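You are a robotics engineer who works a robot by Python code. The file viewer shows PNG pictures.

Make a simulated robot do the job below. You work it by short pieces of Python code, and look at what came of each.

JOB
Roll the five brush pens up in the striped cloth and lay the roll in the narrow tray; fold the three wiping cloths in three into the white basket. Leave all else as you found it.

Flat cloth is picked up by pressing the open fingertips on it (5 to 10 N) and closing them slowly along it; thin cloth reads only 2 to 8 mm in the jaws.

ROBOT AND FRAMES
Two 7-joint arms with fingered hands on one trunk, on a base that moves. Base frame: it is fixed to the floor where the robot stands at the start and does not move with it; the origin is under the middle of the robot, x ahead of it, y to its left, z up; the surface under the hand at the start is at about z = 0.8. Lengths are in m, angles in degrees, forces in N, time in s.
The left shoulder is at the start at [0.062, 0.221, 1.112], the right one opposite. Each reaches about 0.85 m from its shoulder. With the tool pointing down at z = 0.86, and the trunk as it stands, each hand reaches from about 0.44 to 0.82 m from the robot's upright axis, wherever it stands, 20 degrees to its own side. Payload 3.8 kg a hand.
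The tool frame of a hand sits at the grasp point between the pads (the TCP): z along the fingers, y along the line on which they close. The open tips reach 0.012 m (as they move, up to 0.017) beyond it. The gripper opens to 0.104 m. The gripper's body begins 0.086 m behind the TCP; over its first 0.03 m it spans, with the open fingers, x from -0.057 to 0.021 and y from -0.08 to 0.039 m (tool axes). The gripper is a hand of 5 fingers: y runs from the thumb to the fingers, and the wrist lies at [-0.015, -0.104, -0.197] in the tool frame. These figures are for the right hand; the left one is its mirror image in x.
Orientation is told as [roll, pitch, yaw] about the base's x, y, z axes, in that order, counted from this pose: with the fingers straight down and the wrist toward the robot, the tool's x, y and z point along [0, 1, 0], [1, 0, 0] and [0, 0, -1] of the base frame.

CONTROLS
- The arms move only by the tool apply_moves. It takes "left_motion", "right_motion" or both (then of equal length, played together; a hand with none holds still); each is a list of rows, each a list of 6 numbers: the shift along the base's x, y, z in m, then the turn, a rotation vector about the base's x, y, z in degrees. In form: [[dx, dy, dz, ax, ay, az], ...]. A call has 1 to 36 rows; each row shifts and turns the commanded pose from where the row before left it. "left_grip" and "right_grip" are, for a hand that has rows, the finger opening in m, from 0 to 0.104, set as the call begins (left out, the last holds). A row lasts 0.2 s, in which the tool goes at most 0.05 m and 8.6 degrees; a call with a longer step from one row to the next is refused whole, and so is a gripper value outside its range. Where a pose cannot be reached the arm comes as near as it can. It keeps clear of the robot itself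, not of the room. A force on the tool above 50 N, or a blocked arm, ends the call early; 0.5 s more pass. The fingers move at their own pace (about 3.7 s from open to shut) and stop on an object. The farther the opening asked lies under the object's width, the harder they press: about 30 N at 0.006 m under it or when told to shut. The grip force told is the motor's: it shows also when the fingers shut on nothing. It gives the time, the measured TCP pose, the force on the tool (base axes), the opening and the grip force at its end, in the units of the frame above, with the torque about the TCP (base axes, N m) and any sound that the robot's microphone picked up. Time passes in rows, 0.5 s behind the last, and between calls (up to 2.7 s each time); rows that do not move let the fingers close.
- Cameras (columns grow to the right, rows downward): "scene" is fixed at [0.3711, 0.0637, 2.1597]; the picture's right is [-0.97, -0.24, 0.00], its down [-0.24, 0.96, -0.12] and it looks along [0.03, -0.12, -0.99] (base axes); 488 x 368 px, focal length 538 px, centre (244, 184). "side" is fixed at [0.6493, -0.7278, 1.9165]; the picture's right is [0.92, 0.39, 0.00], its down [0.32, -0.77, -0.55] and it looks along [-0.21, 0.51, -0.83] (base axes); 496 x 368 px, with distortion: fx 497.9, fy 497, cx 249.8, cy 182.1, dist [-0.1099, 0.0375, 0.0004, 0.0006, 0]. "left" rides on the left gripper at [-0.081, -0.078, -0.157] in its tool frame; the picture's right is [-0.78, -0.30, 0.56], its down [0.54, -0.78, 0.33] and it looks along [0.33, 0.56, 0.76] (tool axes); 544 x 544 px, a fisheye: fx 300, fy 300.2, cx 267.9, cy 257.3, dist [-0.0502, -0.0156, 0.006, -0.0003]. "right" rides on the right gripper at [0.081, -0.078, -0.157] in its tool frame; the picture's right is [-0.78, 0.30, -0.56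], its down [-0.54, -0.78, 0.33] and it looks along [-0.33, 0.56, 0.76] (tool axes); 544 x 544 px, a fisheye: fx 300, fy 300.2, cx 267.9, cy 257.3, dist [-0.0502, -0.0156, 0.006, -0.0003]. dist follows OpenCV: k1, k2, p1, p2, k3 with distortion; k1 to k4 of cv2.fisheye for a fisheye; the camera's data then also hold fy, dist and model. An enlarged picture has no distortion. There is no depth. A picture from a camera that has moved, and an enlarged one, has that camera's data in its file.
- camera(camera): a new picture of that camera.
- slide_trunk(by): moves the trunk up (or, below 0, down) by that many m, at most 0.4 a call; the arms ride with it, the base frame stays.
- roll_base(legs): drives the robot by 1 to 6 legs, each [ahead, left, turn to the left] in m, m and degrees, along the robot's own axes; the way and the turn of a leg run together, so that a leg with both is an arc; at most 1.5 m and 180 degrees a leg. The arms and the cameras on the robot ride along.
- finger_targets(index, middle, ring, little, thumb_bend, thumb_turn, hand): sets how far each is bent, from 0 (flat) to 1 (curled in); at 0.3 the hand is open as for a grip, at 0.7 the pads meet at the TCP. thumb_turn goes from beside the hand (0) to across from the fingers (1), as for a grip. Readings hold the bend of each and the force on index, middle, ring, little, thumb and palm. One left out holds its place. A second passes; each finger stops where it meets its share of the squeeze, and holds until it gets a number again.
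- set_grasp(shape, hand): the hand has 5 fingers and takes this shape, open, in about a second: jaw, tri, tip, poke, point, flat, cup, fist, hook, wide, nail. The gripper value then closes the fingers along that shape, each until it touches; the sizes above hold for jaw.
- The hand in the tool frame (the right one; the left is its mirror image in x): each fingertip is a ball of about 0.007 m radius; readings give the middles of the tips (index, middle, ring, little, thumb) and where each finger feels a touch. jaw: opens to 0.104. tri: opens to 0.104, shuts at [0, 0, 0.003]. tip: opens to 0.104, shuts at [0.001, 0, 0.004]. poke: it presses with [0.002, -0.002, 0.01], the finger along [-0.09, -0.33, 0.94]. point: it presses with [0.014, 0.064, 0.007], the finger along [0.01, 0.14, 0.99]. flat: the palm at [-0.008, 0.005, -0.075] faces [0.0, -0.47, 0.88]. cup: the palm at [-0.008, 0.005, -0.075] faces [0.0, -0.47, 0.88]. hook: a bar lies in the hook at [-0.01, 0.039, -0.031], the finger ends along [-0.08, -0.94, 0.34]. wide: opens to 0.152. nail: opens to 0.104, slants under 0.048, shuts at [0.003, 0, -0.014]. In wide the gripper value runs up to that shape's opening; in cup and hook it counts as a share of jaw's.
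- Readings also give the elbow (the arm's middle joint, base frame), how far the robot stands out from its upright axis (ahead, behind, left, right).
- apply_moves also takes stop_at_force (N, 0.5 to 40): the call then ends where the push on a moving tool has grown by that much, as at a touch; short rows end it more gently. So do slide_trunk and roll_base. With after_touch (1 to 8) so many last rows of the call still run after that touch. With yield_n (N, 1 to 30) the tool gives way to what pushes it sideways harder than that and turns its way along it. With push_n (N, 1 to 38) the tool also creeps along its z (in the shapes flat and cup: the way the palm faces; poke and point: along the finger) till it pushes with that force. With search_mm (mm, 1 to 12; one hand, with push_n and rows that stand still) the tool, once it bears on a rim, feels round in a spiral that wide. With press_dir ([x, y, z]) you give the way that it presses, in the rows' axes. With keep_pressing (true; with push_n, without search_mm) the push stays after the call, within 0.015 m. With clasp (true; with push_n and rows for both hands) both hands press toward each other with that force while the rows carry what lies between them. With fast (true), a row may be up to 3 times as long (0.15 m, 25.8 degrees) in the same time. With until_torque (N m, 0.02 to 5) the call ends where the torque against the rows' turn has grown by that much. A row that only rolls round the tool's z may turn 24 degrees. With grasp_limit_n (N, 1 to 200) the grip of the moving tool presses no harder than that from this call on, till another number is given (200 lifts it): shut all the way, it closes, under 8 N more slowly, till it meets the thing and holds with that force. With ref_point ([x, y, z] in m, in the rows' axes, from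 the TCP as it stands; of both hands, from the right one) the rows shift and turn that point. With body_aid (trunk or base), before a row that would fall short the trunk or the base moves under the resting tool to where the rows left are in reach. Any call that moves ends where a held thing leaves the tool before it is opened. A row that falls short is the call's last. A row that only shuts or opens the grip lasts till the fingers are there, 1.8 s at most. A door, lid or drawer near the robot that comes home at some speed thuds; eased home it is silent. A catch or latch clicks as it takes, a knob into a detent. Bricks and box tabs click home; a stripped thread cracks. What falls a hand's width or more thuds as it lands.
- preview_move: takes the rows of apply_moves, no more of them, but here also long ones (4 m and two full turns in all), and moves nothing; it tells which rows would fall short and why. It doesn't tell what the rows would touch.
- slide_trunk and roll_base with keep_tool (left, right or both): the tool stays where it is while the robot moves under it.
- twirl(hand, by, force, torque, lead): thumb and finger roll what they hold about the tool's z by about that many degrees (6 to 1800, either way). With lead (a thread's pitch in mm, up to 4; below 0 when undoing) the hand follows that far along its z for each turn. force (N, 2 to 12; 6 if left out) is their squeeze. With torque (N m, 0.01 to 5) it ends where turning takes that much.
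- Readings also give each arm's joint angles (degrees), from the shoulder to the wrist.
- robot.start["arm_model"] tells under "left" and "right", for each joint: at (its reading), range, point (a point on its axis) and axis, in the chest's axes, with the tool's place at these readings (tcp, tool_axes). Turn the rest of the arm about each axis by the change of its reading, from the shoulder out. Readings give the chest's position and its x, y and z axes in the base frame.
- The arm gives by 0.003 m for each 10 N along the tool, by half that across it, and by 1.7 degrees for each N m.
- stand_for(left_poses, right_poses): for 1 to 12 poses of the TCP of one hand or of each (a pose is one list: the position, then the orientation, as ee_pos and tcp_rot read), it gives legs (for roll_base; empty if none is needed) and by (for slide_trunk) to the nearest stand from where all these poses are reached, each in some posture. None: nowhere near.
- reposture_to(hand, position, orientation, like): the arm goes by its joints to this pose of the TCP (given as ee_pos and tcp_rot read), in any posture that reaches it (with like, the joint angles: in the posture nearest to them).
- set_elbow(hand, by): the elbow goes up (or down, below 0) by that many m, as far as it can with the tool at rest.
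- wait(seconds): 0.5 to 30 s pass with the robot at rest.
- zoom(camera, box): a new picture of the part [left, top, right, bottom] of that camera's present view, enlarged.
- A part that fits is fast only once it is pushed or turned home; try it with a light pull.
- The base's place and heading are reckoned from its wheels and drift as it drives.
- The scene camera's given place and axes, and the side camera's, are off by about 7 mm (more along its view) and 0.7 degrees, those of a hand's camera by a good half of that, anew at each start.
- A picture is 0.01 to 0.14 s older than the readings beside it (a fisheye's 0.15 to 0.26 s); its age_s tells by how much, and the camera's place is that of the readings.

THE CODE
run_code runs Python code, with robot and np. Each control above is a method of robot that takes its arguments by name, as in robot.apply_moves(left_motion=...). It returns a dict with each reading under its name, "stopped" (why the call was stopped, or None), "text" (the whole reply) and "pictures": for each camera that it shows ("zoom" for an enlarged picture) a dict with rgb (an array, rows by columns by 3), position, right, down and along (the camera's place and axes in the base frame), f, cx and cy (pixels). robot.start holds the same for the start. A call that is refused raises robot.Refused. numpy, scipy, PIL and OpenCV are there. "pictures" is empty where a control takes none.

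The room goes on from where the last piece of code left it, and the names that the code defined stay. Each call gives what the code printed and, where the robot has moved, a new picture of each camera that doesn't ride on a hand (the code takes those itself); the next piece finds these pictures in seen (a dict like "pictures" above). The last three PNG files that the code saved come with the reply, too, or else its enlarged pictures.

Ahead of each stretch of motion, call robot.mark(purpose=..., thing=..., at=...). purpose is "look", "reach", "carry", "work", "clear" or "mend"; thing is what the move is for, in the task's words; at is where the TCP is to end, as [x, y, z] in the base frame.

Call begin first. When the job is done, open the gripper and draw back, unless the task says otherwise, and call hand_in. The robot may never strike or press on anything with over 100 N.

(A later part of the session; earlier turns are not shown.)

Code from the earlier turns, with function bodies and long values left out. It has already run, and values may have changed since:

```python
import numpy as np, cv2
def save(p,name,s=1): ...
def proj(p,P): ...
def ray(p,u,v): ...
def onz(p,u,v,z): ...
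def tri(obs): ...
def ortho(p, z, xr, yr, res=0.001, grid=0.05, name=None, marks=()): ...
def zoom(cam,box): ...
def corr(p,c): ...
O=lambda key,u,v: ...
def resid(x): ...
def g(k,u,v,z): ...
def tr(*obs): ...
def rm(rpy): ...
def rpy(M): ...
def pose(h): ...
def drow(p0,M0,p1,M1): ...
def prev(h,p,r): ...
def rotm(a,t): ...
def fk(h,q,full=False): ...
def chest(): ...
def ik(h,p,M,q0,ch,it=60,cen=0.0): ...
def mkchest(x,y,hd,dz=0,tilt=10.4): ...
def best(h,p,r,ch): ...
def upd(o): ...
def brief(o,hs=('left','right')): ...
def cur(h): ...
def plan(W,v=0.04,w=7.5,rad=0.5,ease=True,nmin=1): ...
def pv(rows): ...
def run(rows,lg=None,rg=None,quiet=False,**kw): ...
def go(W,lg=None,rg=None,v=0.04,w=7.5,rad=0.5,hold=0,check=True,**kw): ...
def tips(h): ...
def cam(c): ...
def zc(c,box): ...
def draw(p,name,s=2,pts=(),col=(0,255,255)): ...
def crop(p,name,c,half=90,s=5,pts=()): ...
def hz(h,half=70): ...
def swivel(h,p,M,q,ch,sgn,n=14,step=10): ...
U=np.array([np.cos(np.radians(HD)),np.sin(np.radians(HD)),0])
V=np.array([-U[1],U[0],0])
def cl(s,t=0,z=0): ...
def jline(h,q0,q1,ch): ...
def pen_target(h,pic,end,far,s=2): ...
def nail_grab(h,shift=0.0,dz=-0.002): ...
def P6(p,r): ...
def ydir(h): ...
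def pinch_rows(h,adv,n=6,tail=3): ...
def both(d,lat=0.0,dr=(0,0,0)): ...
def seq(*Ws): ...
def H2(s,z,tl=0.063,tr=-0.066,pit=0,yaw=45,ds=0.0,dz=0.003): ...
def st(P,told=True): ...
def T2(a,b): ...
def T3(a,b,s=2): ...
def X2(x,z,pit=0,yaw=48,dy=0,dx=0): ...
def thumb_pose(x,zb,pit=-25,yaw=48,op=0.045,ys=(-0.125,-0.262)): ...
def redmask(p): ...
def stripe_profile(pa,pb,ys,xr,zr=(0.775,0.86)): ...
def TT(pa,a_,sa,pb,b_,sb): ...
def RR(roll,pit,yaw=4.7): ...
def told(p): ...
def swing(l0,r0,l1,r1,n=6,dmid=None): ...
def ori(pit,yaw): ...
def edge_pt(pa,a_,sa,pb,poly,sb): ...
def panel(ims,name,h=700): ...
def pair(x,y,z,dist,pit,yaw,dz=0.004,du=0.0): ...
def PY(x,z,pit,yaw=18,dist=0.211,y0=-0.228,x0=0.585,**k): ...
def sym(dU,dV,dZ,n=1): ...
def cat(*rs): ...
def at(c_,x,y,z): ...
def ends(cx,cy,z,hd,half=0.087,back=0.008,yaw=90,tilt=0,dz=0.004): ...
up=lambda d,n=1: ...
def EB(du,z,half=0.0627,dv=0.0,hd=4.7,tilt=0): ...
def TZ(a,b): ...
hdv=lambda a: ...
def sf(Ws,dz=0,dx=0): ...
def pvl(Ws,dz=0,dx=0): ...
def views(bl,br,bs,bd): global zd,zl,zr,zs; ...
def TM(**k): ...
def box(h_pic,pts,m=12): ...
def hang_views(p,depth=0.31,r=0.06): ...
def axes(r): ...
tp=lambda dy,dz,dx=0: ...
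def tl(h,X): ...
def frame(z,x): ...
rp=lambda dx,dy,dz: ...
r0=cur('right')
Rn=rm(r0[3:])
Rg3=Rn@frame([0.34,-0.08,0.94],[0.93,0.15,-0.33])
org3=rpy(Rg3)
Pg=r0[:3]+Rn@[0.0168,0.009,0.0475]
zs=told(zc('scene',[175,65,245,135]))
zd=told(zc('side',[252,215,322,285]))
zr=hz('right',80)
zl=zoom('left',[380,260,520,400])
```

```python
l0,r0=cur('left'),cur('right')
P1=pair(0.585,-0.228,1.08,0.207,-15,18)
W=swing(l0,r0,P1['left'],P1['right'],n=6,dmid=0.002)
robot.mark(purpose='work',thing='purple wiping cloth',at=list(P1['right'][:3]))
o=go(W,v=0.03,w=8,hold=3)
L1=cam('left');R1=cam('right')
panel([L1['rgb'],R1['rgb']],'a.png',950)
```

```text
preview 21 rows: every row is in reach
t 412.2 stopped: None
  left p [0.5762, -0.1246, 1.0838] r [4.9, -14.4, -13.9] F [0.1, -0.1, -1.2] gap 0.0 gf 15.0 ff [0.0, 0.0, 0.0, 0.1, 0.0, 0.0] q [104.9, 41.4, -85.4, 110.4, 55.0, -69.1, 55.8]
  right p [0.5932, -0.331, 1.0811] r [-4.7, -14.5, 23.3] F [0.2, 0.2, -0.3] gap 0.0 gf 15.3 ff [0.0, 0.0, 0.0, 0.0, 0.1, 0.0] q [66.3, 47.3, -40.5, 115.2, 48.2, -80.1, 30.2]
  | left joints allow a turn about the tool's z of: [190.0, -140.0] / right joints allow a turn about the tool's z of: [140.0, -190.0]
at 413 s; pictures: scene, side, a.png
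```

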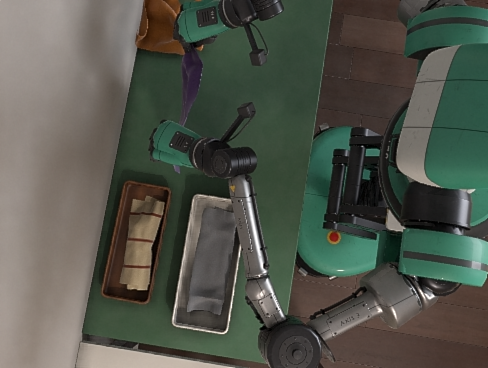

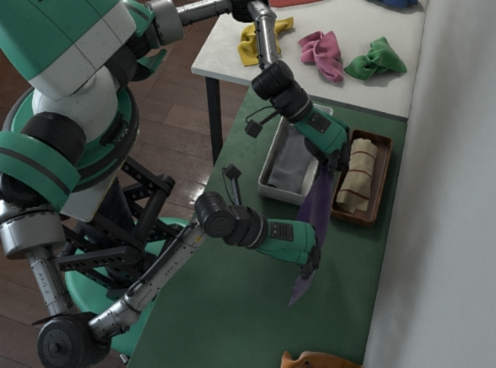

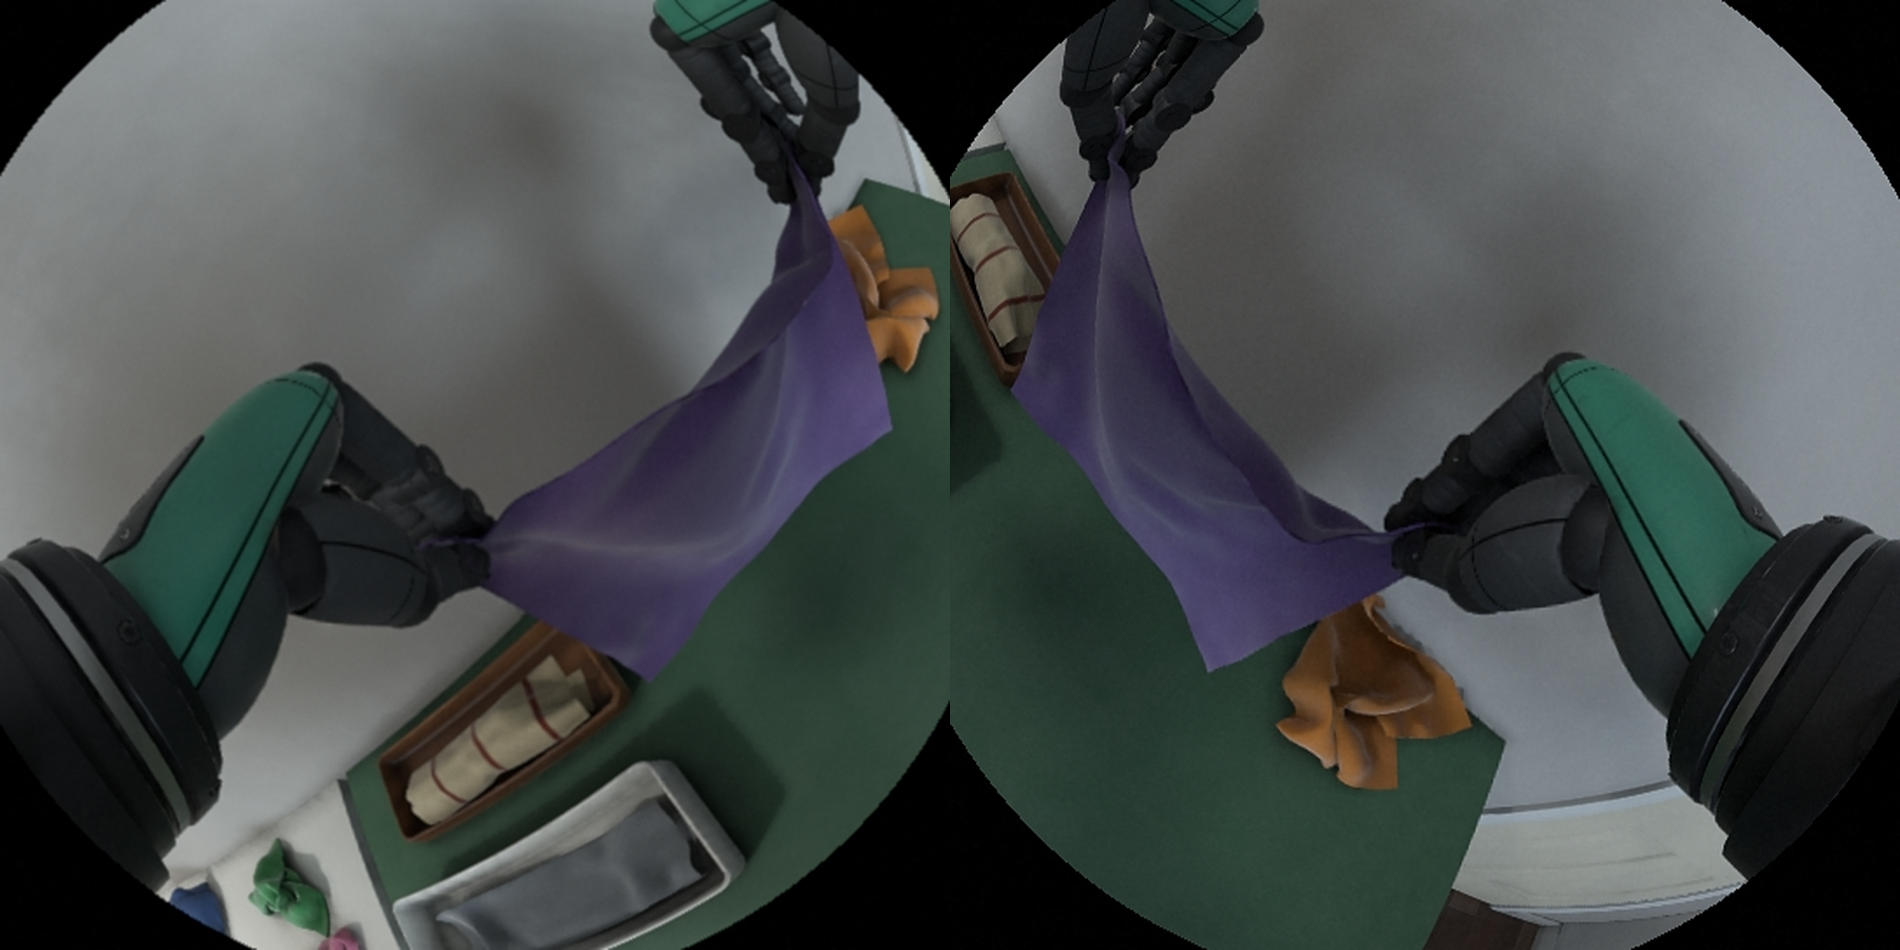

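```python
o=run(sym(0,0.0025,-0.003,3),stop_at_force=1.5)
print(np.linalg.norm(cur('left')[:3]-cur('right')[:3]))
L1=cam('left');R1=cam('right')
panel([L1['rgb'],R1['rgb']],'a.png',950)
```

```text
t 415.5 stopped: None
  left p [0.5762, -0.1169, 1.0752] r [4.9, -14.4, -14.0] F [0.5, -0.3, -1.3] gap 0.0 gf 14.6 ff [0.0, 0.0, 0.1, 0.0, 0.0, 0.0] q [103.9, 42.8, -85.7, 111.2, 54.2, -68.1, 55.6]
  right p [0.5944, -0.3387, 1.071] r [-4.6, -14.5, 23.3] F [-0.2, 0.4, 0.3] gap 0.0 gf 15.1 ff [0.0, 0.1, 0.1, 0.1, 0.2, 0.1] q [64.4, 48.9, -40.0, 115.6, 48.3, -78.3, 29.7]
  | left joints allow a turn about the tool's z of: [190.0, -140.0] / right joints allow a turn about the tool's z of: [140.0, -190.0]
0.22258508485520767
at 416 s; pictures: scene, side, a.png
```

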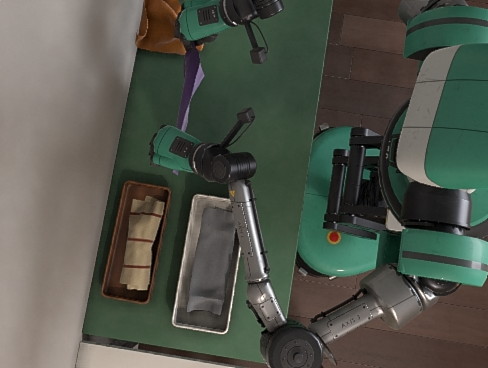

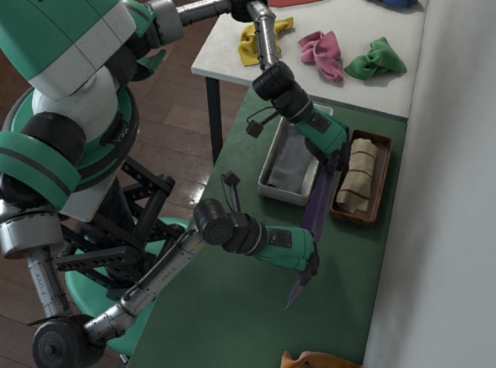

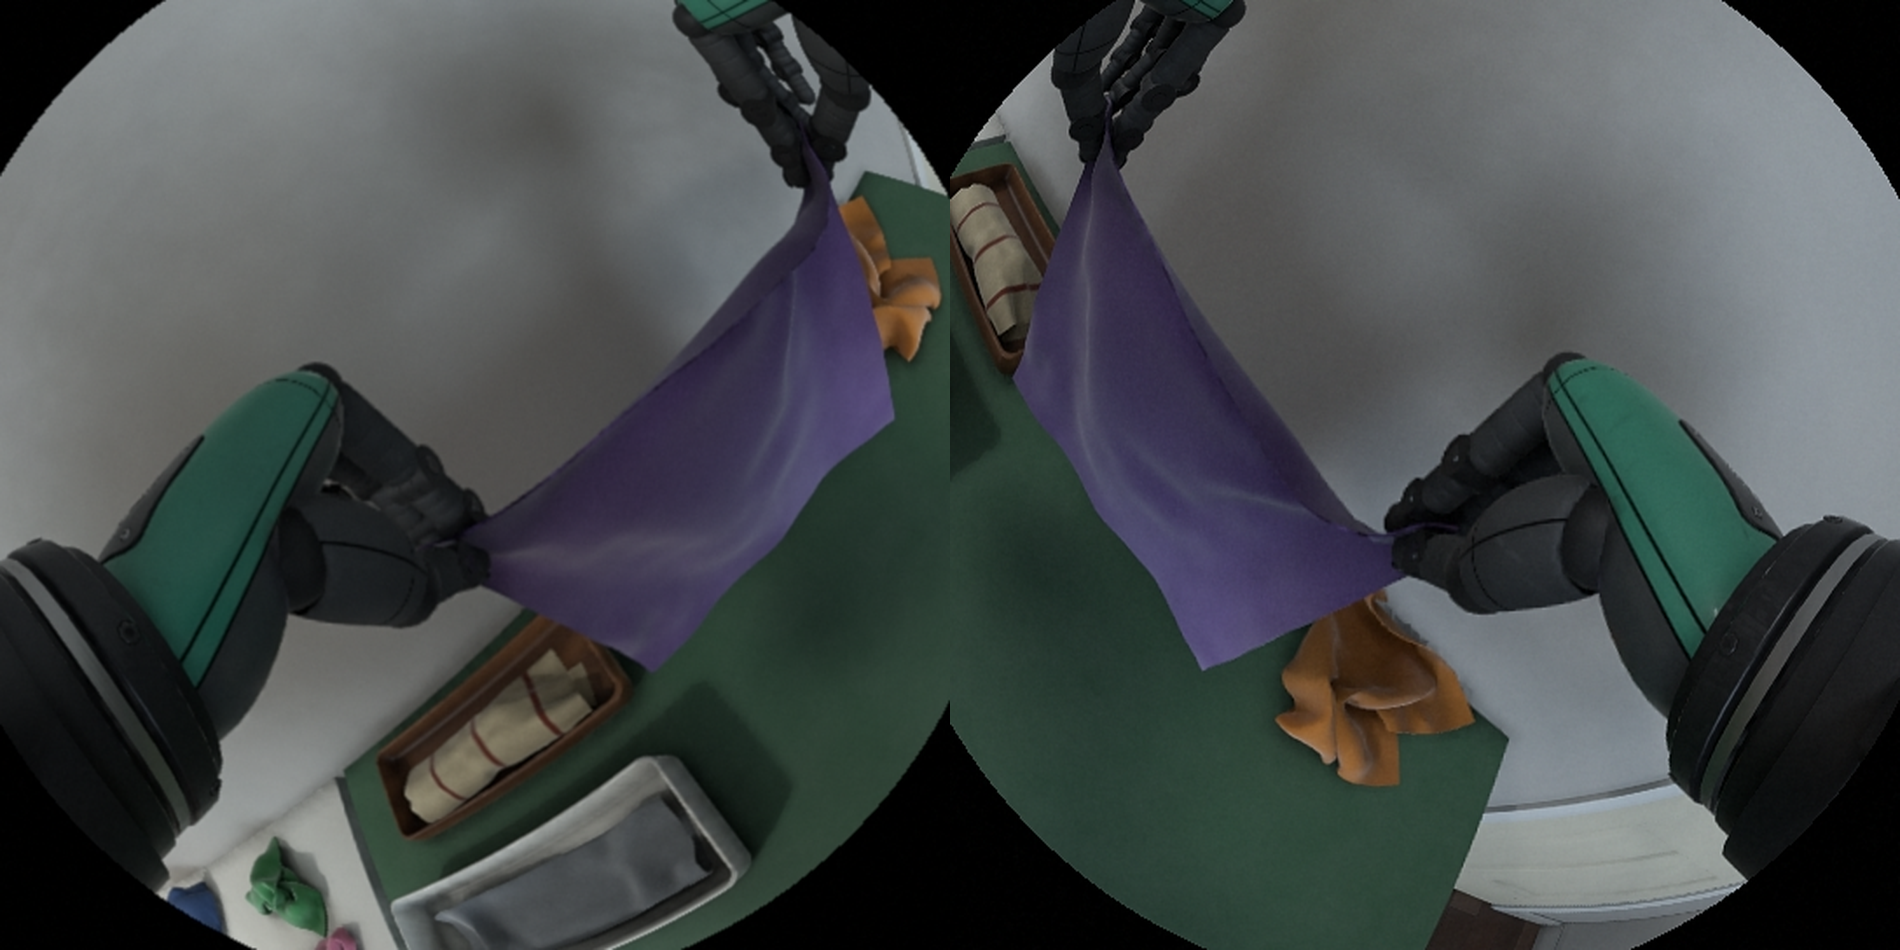

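```python
s=950/544
print(TT(L1,(654,670),s,R1,(63,377),s),TT(L1,(895,418),s,R1,(253,668),s))
DIST=0.2215
W=seq(PY(0.585,1.036,-15,dist=DIST),PY(0.547,1.003,-15,dist=DIST),PY(0.415,0.872,-5,dist=DIST))
rows,_=plan(W,0.03,7.5); print(pv(rows))
```

```text
(array([ 0.5861, -0.0886,  0.8501]), 0.003) (array([ 0.5817, -0.3472,  0.851 ]), 0.0041)
preview 11 rows: every row is in reach
True
at 416 s; pictures: scene, side
```

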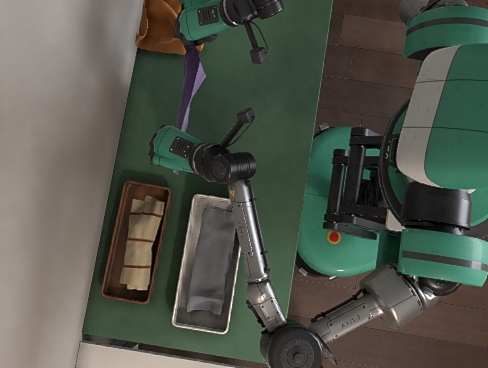

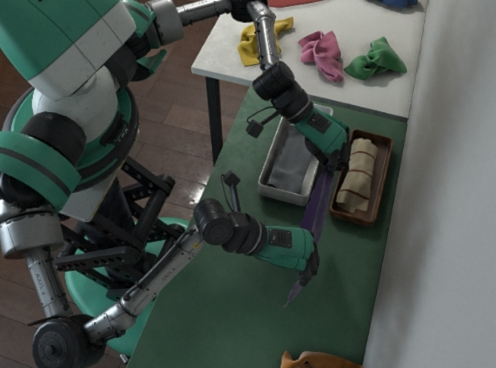

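```python
PP=lambda x,z,pit,**k:PY(x,z,pit,dist=DIST,y0=-0.233,**k)
robot.mark(purpose='work',thing='purple wiping cloth',at=list(PP(0.42,0.872,-5)['right'][:3]))
W=seq(PP(0.592,1.024,-15),PP(0.552,0.993,-15),PP(0.422,0.868,-5))
o=go(W,v=0.026,hold=1)
L1=cam('left');R1=cam('right')
panel([L1['rgb'],R1['rgb']],'a.png',950)
zs=told(zc('scene',[150,40,320,210])); im=ortho(zs,0.803,(0.30,0.68),(-0.42,-0.04),res=0.0005,name='b.png')
```

```text
preview 13 rows: every row is in reach
t 419.0 stopped: None
  left p [0.412, -0.1358, 0.8716] r [1.5, -4.7, -13.4] F [0.1, -0.1, -1.2] gap 0.0 gf 15.3 ff [0.0, 0.1, 0.0, 0.0, 0.0, 0.1] q [83.2, 49.1, -99.9, 135.3, 27.7, -72.5, 79.2]
  right p [0.4298, -0.3565, 0.8689] r [-1.7, -4.5, 22.5] F [-0.1, -0.1, 0.2] gap 0.0 gf 14.9 ff [0.1, 0.0, 0.0, 0.1, 0.1, 0.0] q [28.5, 70.6, -45.0, 140.7, 29.6, -63.1, 51.0]
  | left joints allow a turn about the tool's z of: [240.0, -90.0] / right joints allow a turn about the tool's z of: [60.0, -230.0]
at 419 s; pictures: scene, side, a.png, b.png
```

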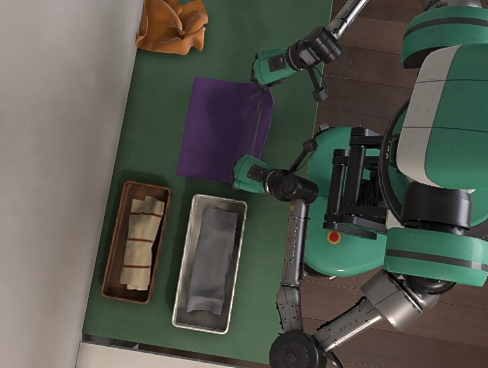

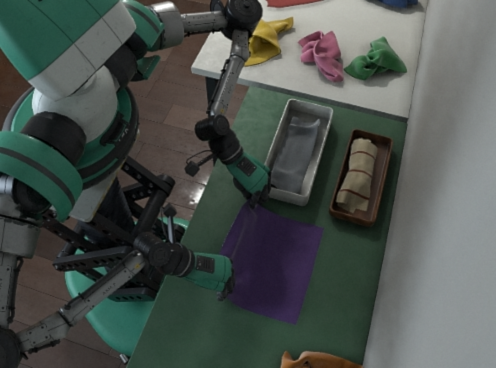

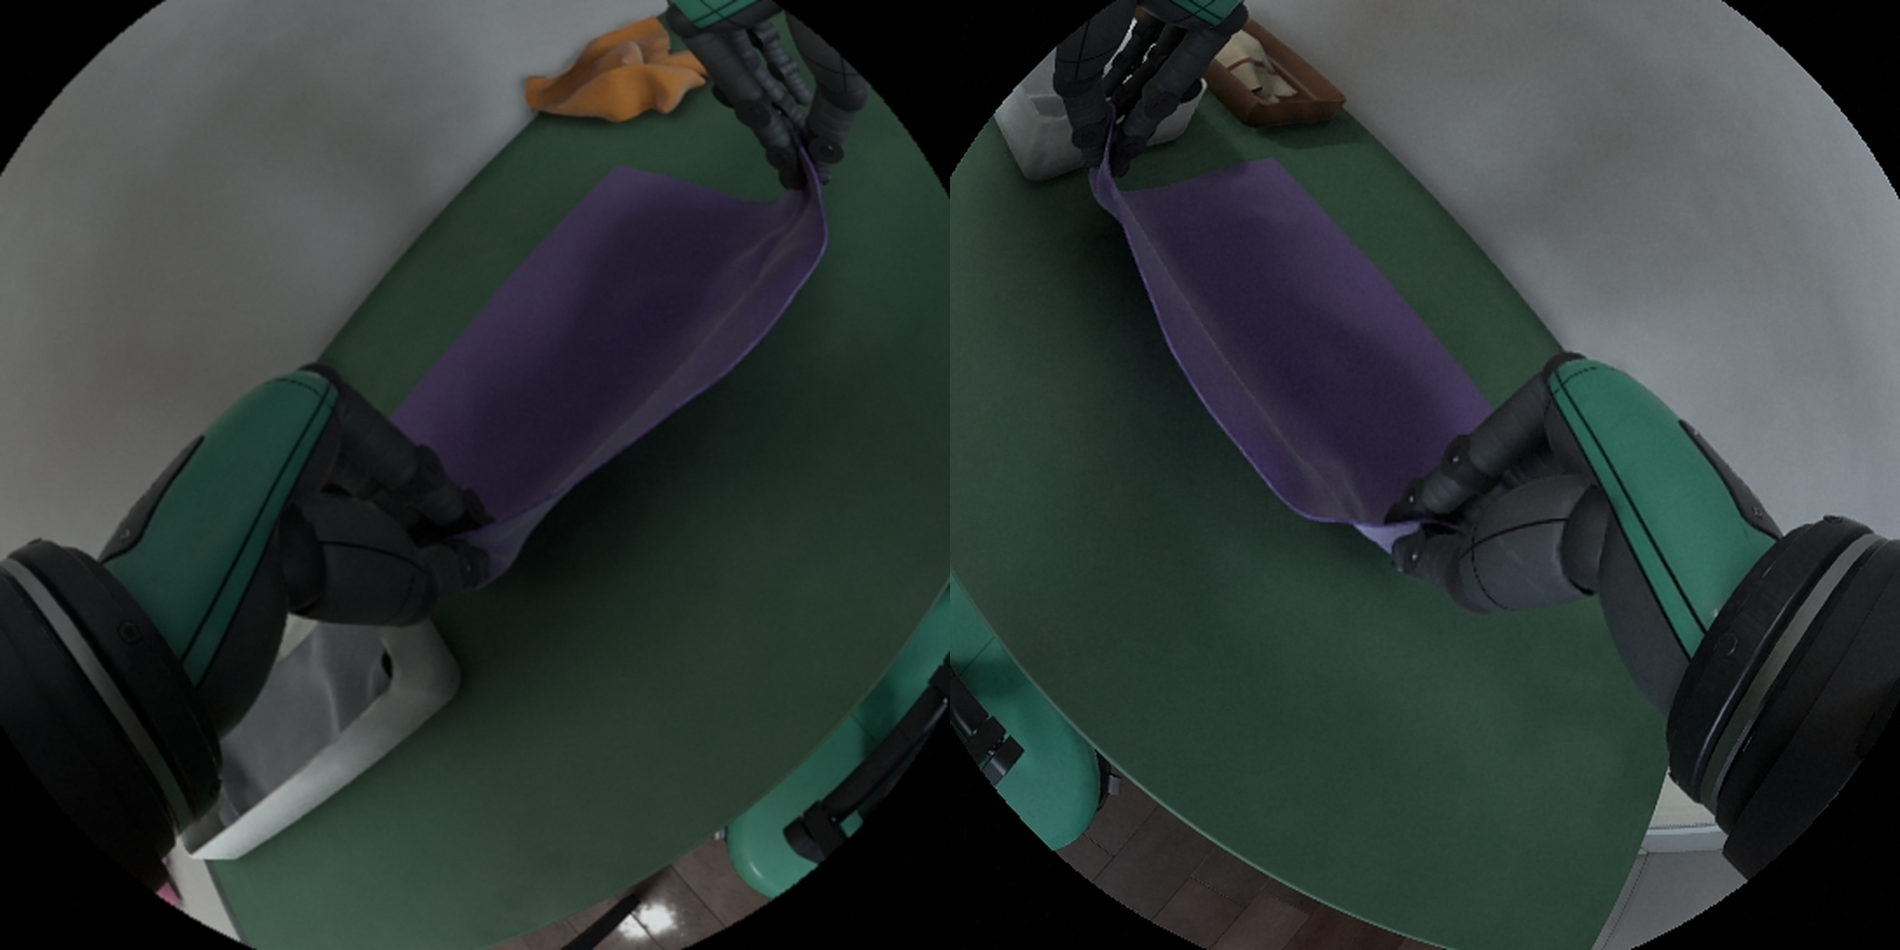

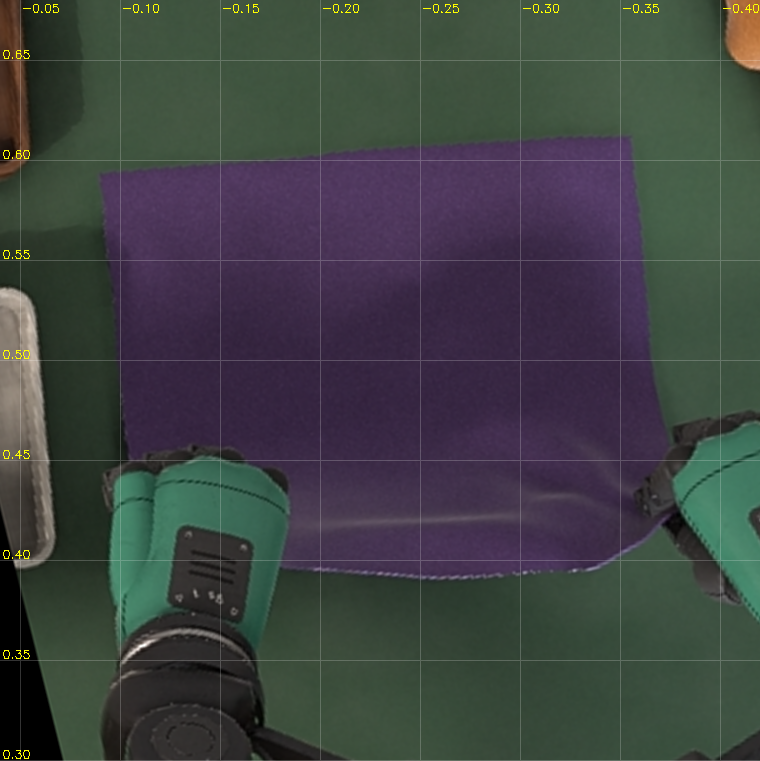

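```python
robot.mark(purpose='work',thing='purple wiping cloth',at=list(PP(0.488,0.824,22)['right'][:3]))
PP=lambda x,z,pit,**k:PY(x,z,pit,dist=DIST,y0=-0.228,**k)
W=seq(PP(0.455,0.864,10,yaw=10),PP(0.478,0.845,22,yaw=3))
o=go(W,v=0.018,w=6.5,hold=1)
L1=cam('left');R1=cam('right')
panel([L1['rgb'],R1['rgb']],'a.png',950)
```

```text
preview 7 rows: every row is in reach
t 420.8 stopped: None
  left p [0.4699, -0.1267, 0.8496] r [-1.3, 22.1, 1.1] F [0.0, -0.1, -1.3] gap 0.0 gf 14.9 ff [0.0, 0.1, 0.0, 0.1, 0.1, 0.1] q [85.5, 36.4, -93.1, 104.4, 65.2, -76.0, 68.4]
  right p [0.4864, -0.347, 0.845] r [1.5, 21.7, 8.0] F [-0.2, -0.1, 0.3] gap 0.0 gf 14.8 ff [0.0, 0.0, 0.0, 0.1, 0.0, 0.1] q [47.4, 45.8, -48.9, 110.7, 49.9, -90.1, 46.0]
  | left joints allow a turn about the tool's z of: [150.0, -130.0] / right joints allow a turn about the tool's z of: [150.0, -150.0]
at 421 s; pictures: scene, side, a.png
```

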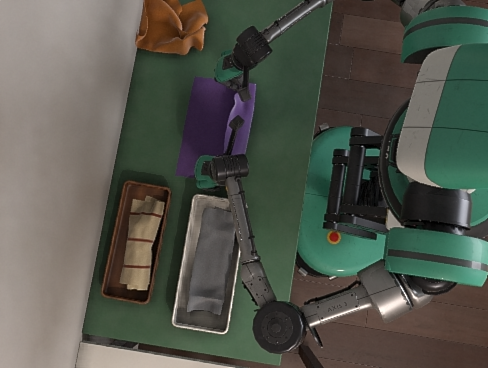

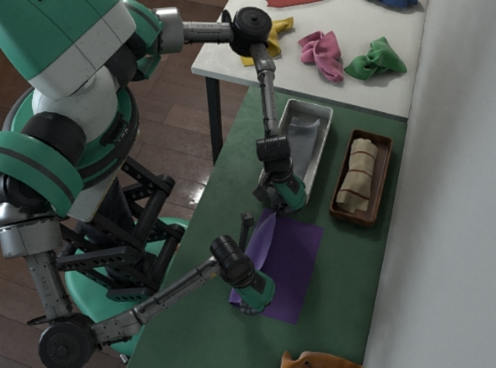

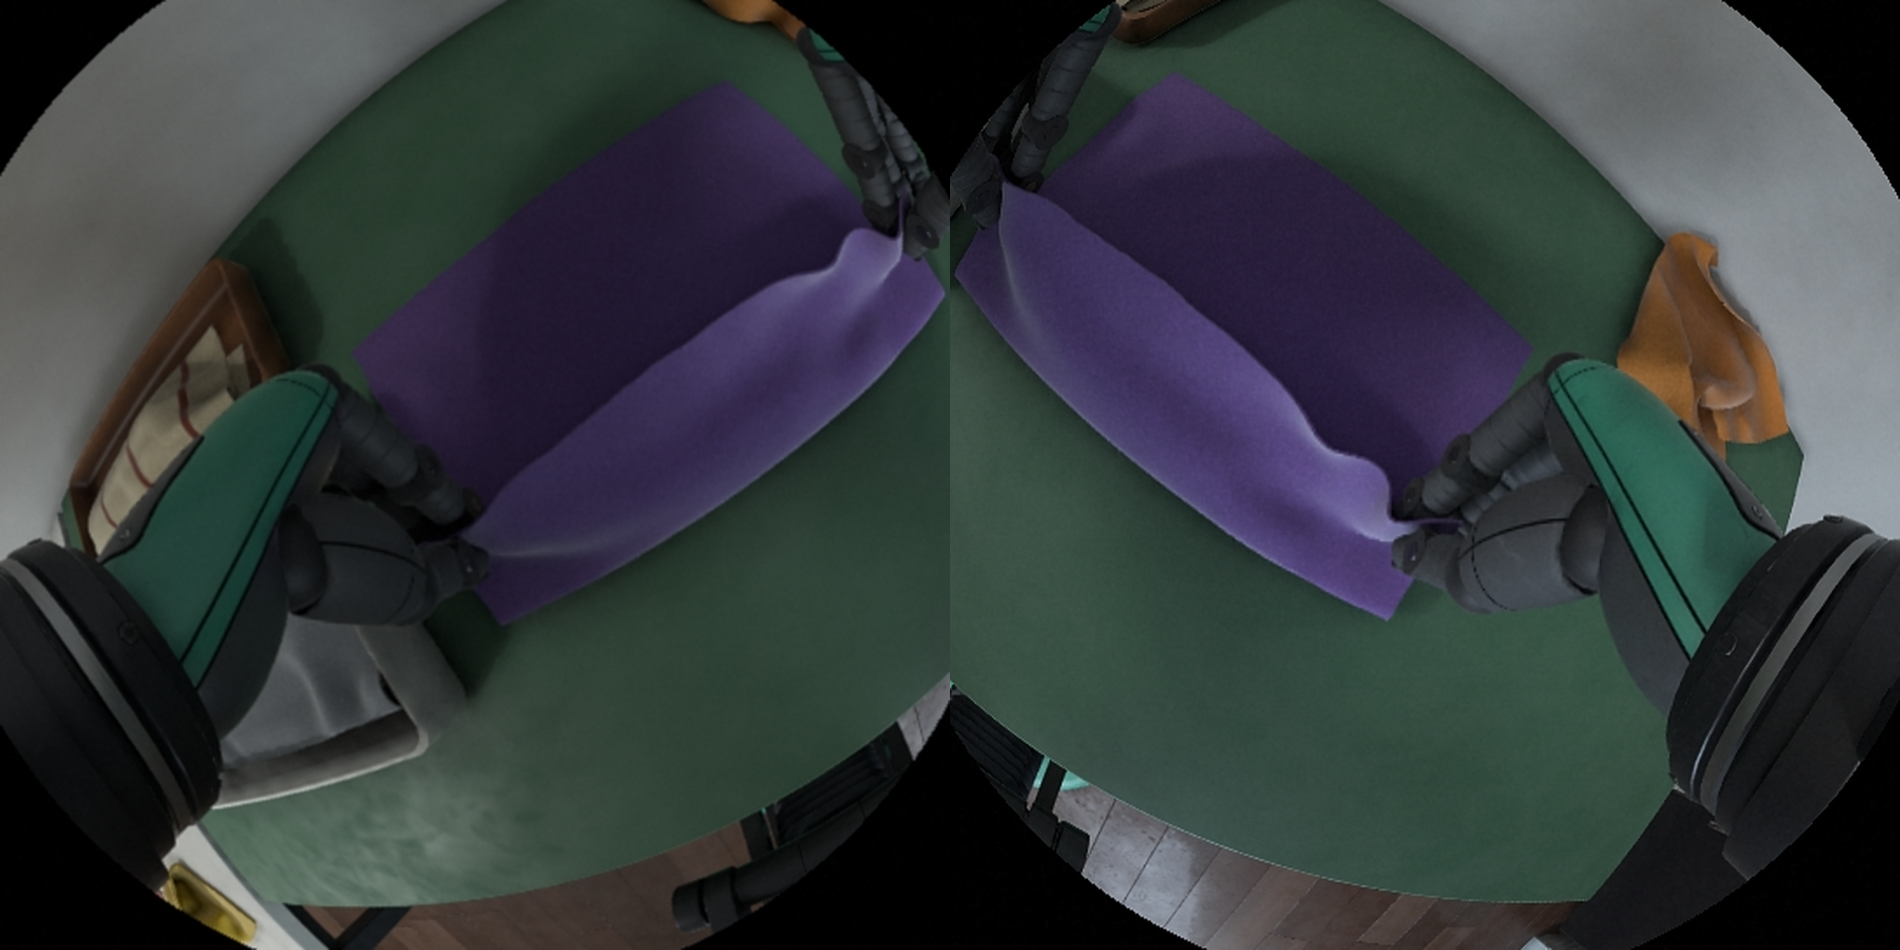

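```python
FL=TT(L1,(353,355),s,R1,(228,72),s)[0]; FR=TT(L1,(727,80),s,R1,(582,352),s)[0]
NL=TT(L1,(502,625),s,R1,(5,273),s)[0]; NR=TT(L1,(945,293),s,R1,(438,621),s)[0]
print(FL,FR,NL,NR,(FL-NL)@U,(FR-NR)@U,(FL-NL)@V,(FR-NR)@V,(FL-FR)@V,(NL-NR)@V)
print((FL-cur('left')[:3])@U,(FR-cur('right')[:3])@U)
```

```text
[ 0.6189 -0.0721  0.7585] [ 0.6115 -0.3584  0.797 ] [ 0.4357 -0.0968  0.7943] [ 0.4542 -0.3725  0.8103] 0.18459022966716201 0.1578950580531636 0.00993432110708747 0.0014829703436562943 0.2847555354245785 0.27630418466114737
0.15292700709079893 0.12378469212741595
at 421 s; pictures: none, as the robot has not moved
```

```python
zs=told(zc('scene',[150,40,320,210])); im=ortho(zs,0.806,(0.36,0.66),(-0.42,-0.04),res=0.0004,name='b.png')
print(onz(L1,502/s,625/s,0.808),onz(R1,438/s,621/s,0.808),onz(L1,353/s,355/s,0.802),onz(R1,582/s,352/s,0.802))
```

```text
[ 0.4337 -0.1028  0.808 ] [ 0.4572 -0.3738  0.808 ] [ 0.5904 -0.094   0.802 ] [ 0.6087 -0.3566  0.802 ]
at 421 s; pictures: b.png
```

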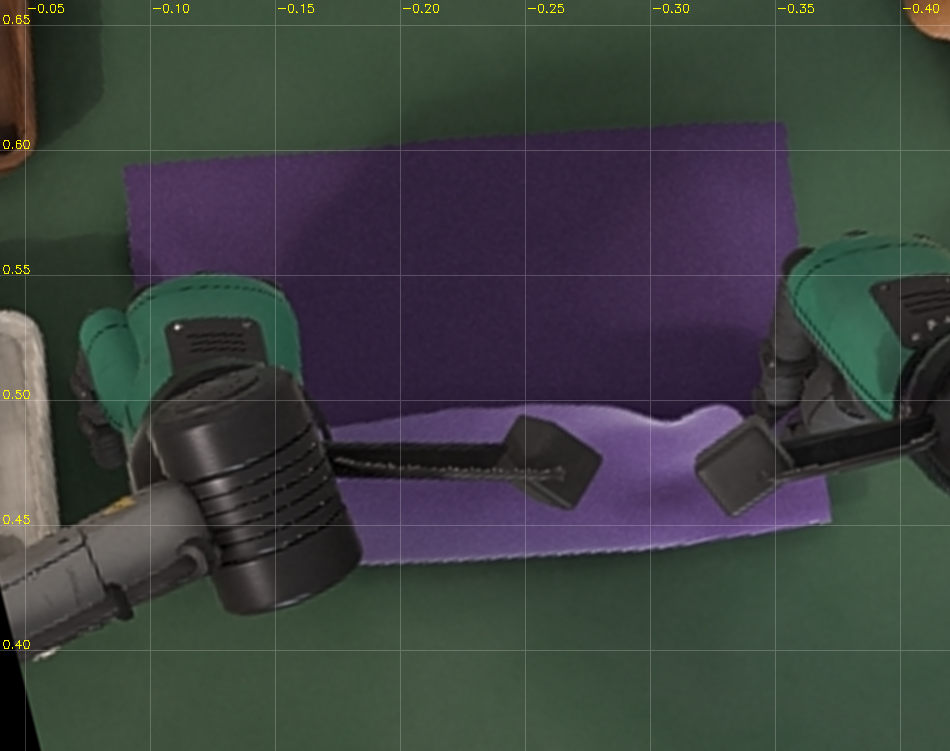

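```python
o=go(seq(PP(0.477,0.824,22,yaw=3)),v=0.012)
robot.mark(purpose='clear',thing='purple wiping cloth',at=list(PP(0.52,0.85,15)['right'][:3]))
W=seq(PP(0.497,0.826,22,yaw=3),PP(0.52,0.832,18,yaw=5),PP(0.515,0.865,10,yaw=9))
o=go(W,v=0.012,lg=0.036,rg=0.036)
L1=cam('left');R1=cam('right')
panel([L1['rgb'],R1['rgb']],'a.png',950)
zs=told(zc('scene',[150,40,320,210])); im=ortho(zs,0.806,(0.36,0.66),(-0.42,-0.04),res=0.0004,name='b.png')
```

```text
preview 4 rows: every row is in reach
t 422.4 stopped: None
  left p [0.468, -0.1265, 0.828] r [-1.4, 22.1, 1.6] F [-0.1, -0.2, -1.3] gap 0.0 gf 14.8 ff [0.0, 0.0, 0.0, 0.0, 0.0, 0.0] q [84.4, 36.1, -95.3, 103.6, 63.4, -73.5, 69.7]
  right p [0.4864, -0.3473, 0.8239] r [1.5, 22.1, 8.0] F [0.1, -0.3, 0.9] gap 0.0 gf 15.4 ff [0.1, 0.1, 0.0, 0.0, 0.1, 0.0] q [45.8, 45.4, -50.0, 109.0, 48.3, -87.8, 45.5]
  | left joints allow a turn about the tool's z of: [140.0, -120.0] / right joints allow a turn about the tool's z of: [150.0, -140.0]
preview 8 rows: every row is in reach
t 424.6 stopped: None
  left p [0.5066, -0.1233, 0.8684] r [-1.6, 9.4, -4.4] F [0.3, -0.1, -1.1] gap 0.0359 gf 0.1 ff [0.0, 0.1, 0.0, 0.1, 0.0, 0.0] q [87.8, 39.2, -94.7, 107.7, 55.3, -68.5, 67.3]
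  right p [0.5242, -0.3441, 0.8647] r [1.1, 9.9, 13.8] F [0.4, -0.1, 0.0] gap 0.0374 gf 0.1 ff [0.0, 0.0, 0.1, 0.0, 0.0, 0.1] q [47.2, 47.6, -47.6, 112.4, 44.8, -81.0, 40.4]
  | left joints allow a turn about the tool's z of: [160.0, -150.0] / right joints allow a turn about the tool's z of: [140.0, -190.0]
at 425 s; pictures: scene, side, a.png, b.png
```

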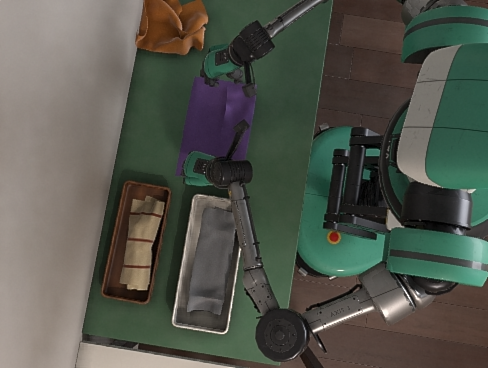

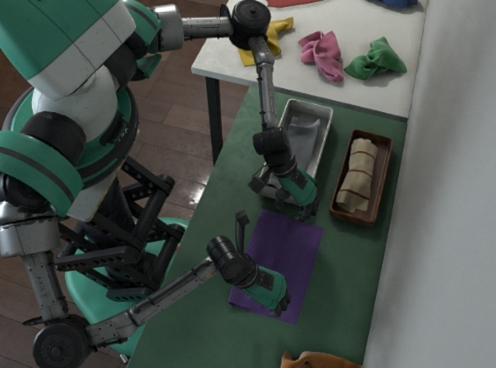

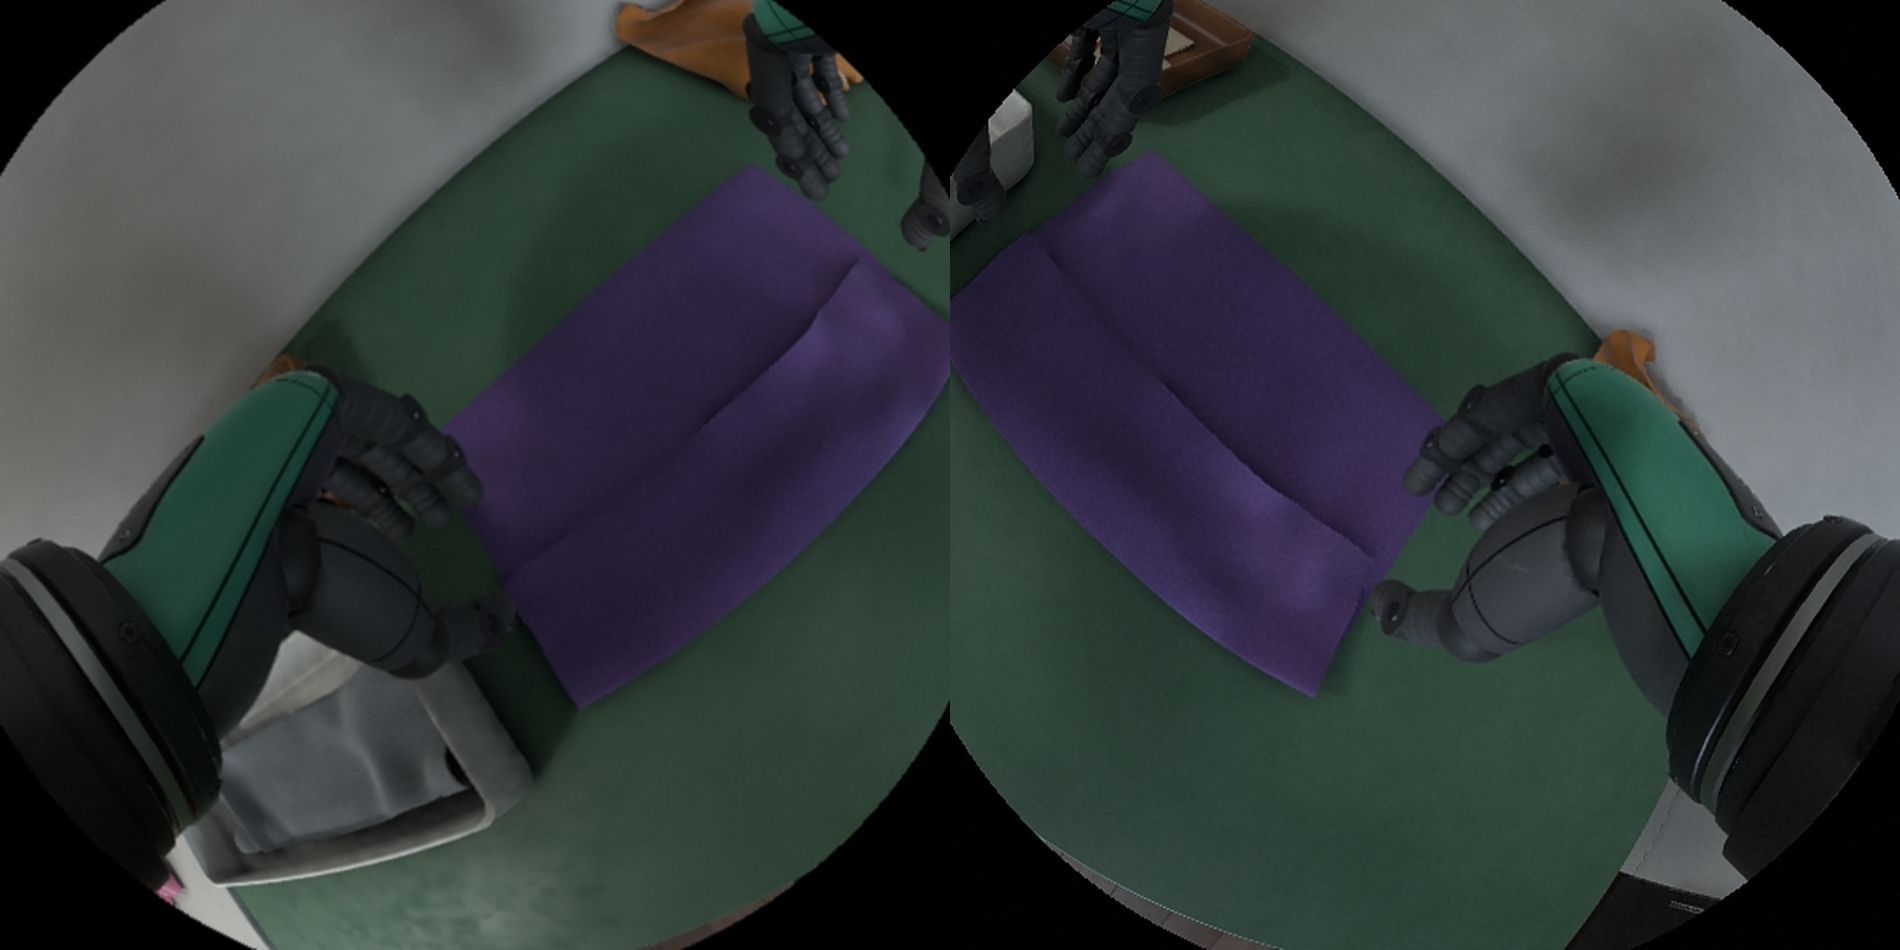

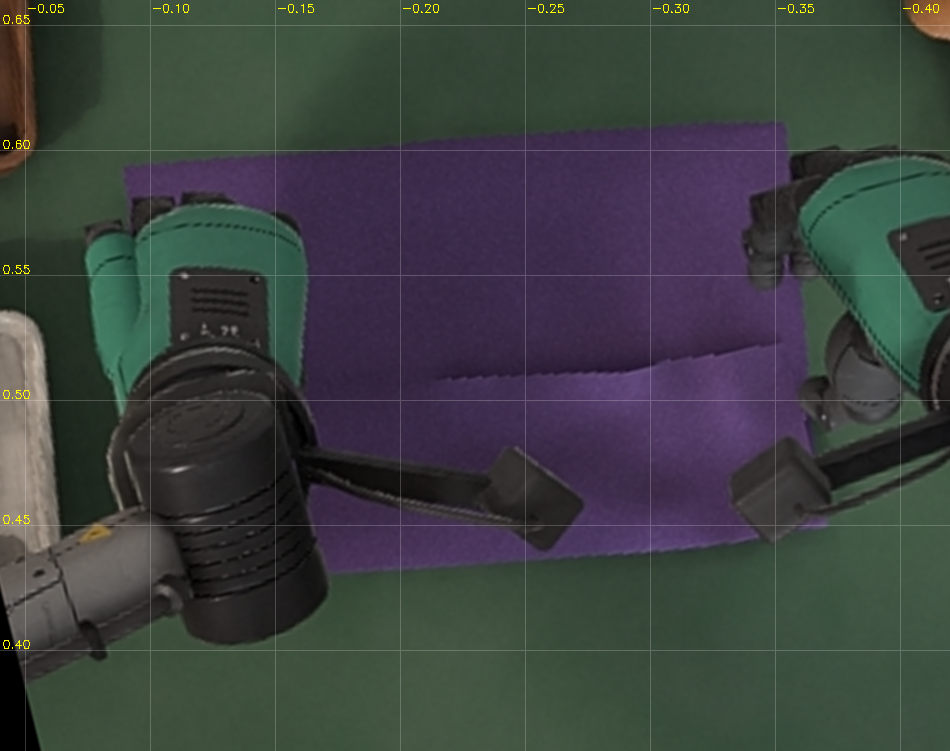

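```python
aL=[onz(L1,u/s,v/s,0.808) for u,v in [(581,707),(700,640),(800,555)]]; aR=[onz(R1,u/s,v/s,0.808) for u,v in [(363,696),(250,630),(150,540)]]
print(np.round(aL,4),np.round(aR,4))
P2=lambda x,z,pit,yaw=14,**k:PY(x,z,pit,yaw=yaw,dist=0.17,y0=-0.226,x0=0.585,**k)
print(P2(0.456,0.812,0))
```

```text
[[ 0.4304 -0.1069  0.808 ]
 [ 0.4301 -0.1692  0.808 ]
 [ 0.4349 -0.2256  0.808 ]] [[ 0.4574 -0.3717  0.808 ]
 [ 0.448  -0.3133  0.808 ]
 [ 0.4452 -0.2563  0.808 ]]
{'left': array([ 0.4492, -0.1517,  0.816 ,  0.    ,  0.    , -9.4   ]), 'right': array([ 0.4628, -0.3211,  0.812 ,  0.    ,  0.    , 18.6   ])}
at 425 s; pictures: none, as the robot has not moved
```

```python
G2=P2(0.4578,0.812,0,du=-0.0008)
robot.mark(purpose='reach',thing='purple wiping cloth',at=list(G2['right'][:3]))
o=go(seq(P2(0.459,0.86,1),G2),v=0.02,lg=0.04,rg=0.04)
o=run(up([0,0,0],2),push_n=6)
a=hz('left',70);b=hz('right',70); panel([a['rgb'],b['rgb']],'a.png',900)
print(tips('left'),tips('right'))
```

```text
preview 7 rows: every row is in reach
t 426.4 stopped: None
  left p [0.4498, -0.1513, 0.8161] r [0.1, 0.4, -9.5] F [0.3, 0.1, -1.0] gap 0.0406 gf 0.0 ff [0.0, 0.0, 0.1, 0.1, 0.0, 0.1] q [80.9, 40.1, -101.9, 119.9, 30.8, -67.7, 80.8]
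  right p [0.4654, -0.3205, 0.8121] r [0.2, 0.0, 18.3] F [0.2, -0.3, 0.2] gap 0.041 gf 0.1 ff [0.0, 0.1, 0.0, 0.0, 0.0, 0.1] q [34.4, 54.2, -53.4, 125.7, 26.0, -67.8, 50.1]
  | left joints allow a turn about the tool's z of: [50.0, -110.0] / right joints allow a turn about the tool's z of: [60.0, -220.0]
t 427.0 stopped: None
  left p [0.4505, -0.1516, 0.8129] r [0.1, 0.2, -9.4] F [0.5, 0.1, 3.5] gap 0.0406 gf 0.1 ff [0.0, 0.0, 0.1, 0.0, 0.0, 0.0] q [80.4, 39.9, -102.0, 119.5, 30.2, -67.5, 80.9]
  right p [0.4651, -0.3207, 0.8096] r [0.2, -0.2, 18.3] F [1.2, -0.2, 4.1] gap 0.041 gf 0.0 ff [0.0, 0.1, 0.0, 0.0, 0.0, 0.0] q [34.0, 54.1, -53.5, 125.4, 25.3, -67.3, 50.2]
  | left joints allow a turn about the tool's z of: [50.0, -110.0] / right joints allow a turn about the tool's z of: [60.0, -220.0]
[[ 0.4751 -0.1615  0.8085]
 [ 0.4793 -0.1452  0.8091]
 [ 0.4831 -0.1288  0.8125]
 [ 0.4863 -0.1141  0.8252]
 [ 0.4232 -0.1461  0.8099]] [[ 0.489  -0.3069  0.8061]
 [ 0.4935 -0.3224  0.8056]
 [ 0.4995 -0.3371  0.8102]
 [ 0.507  -0.352   0.8216]
 [ 0.4382 -0.3289  0.8064]]
at 427 s; pictures: scene, side, a.png
```

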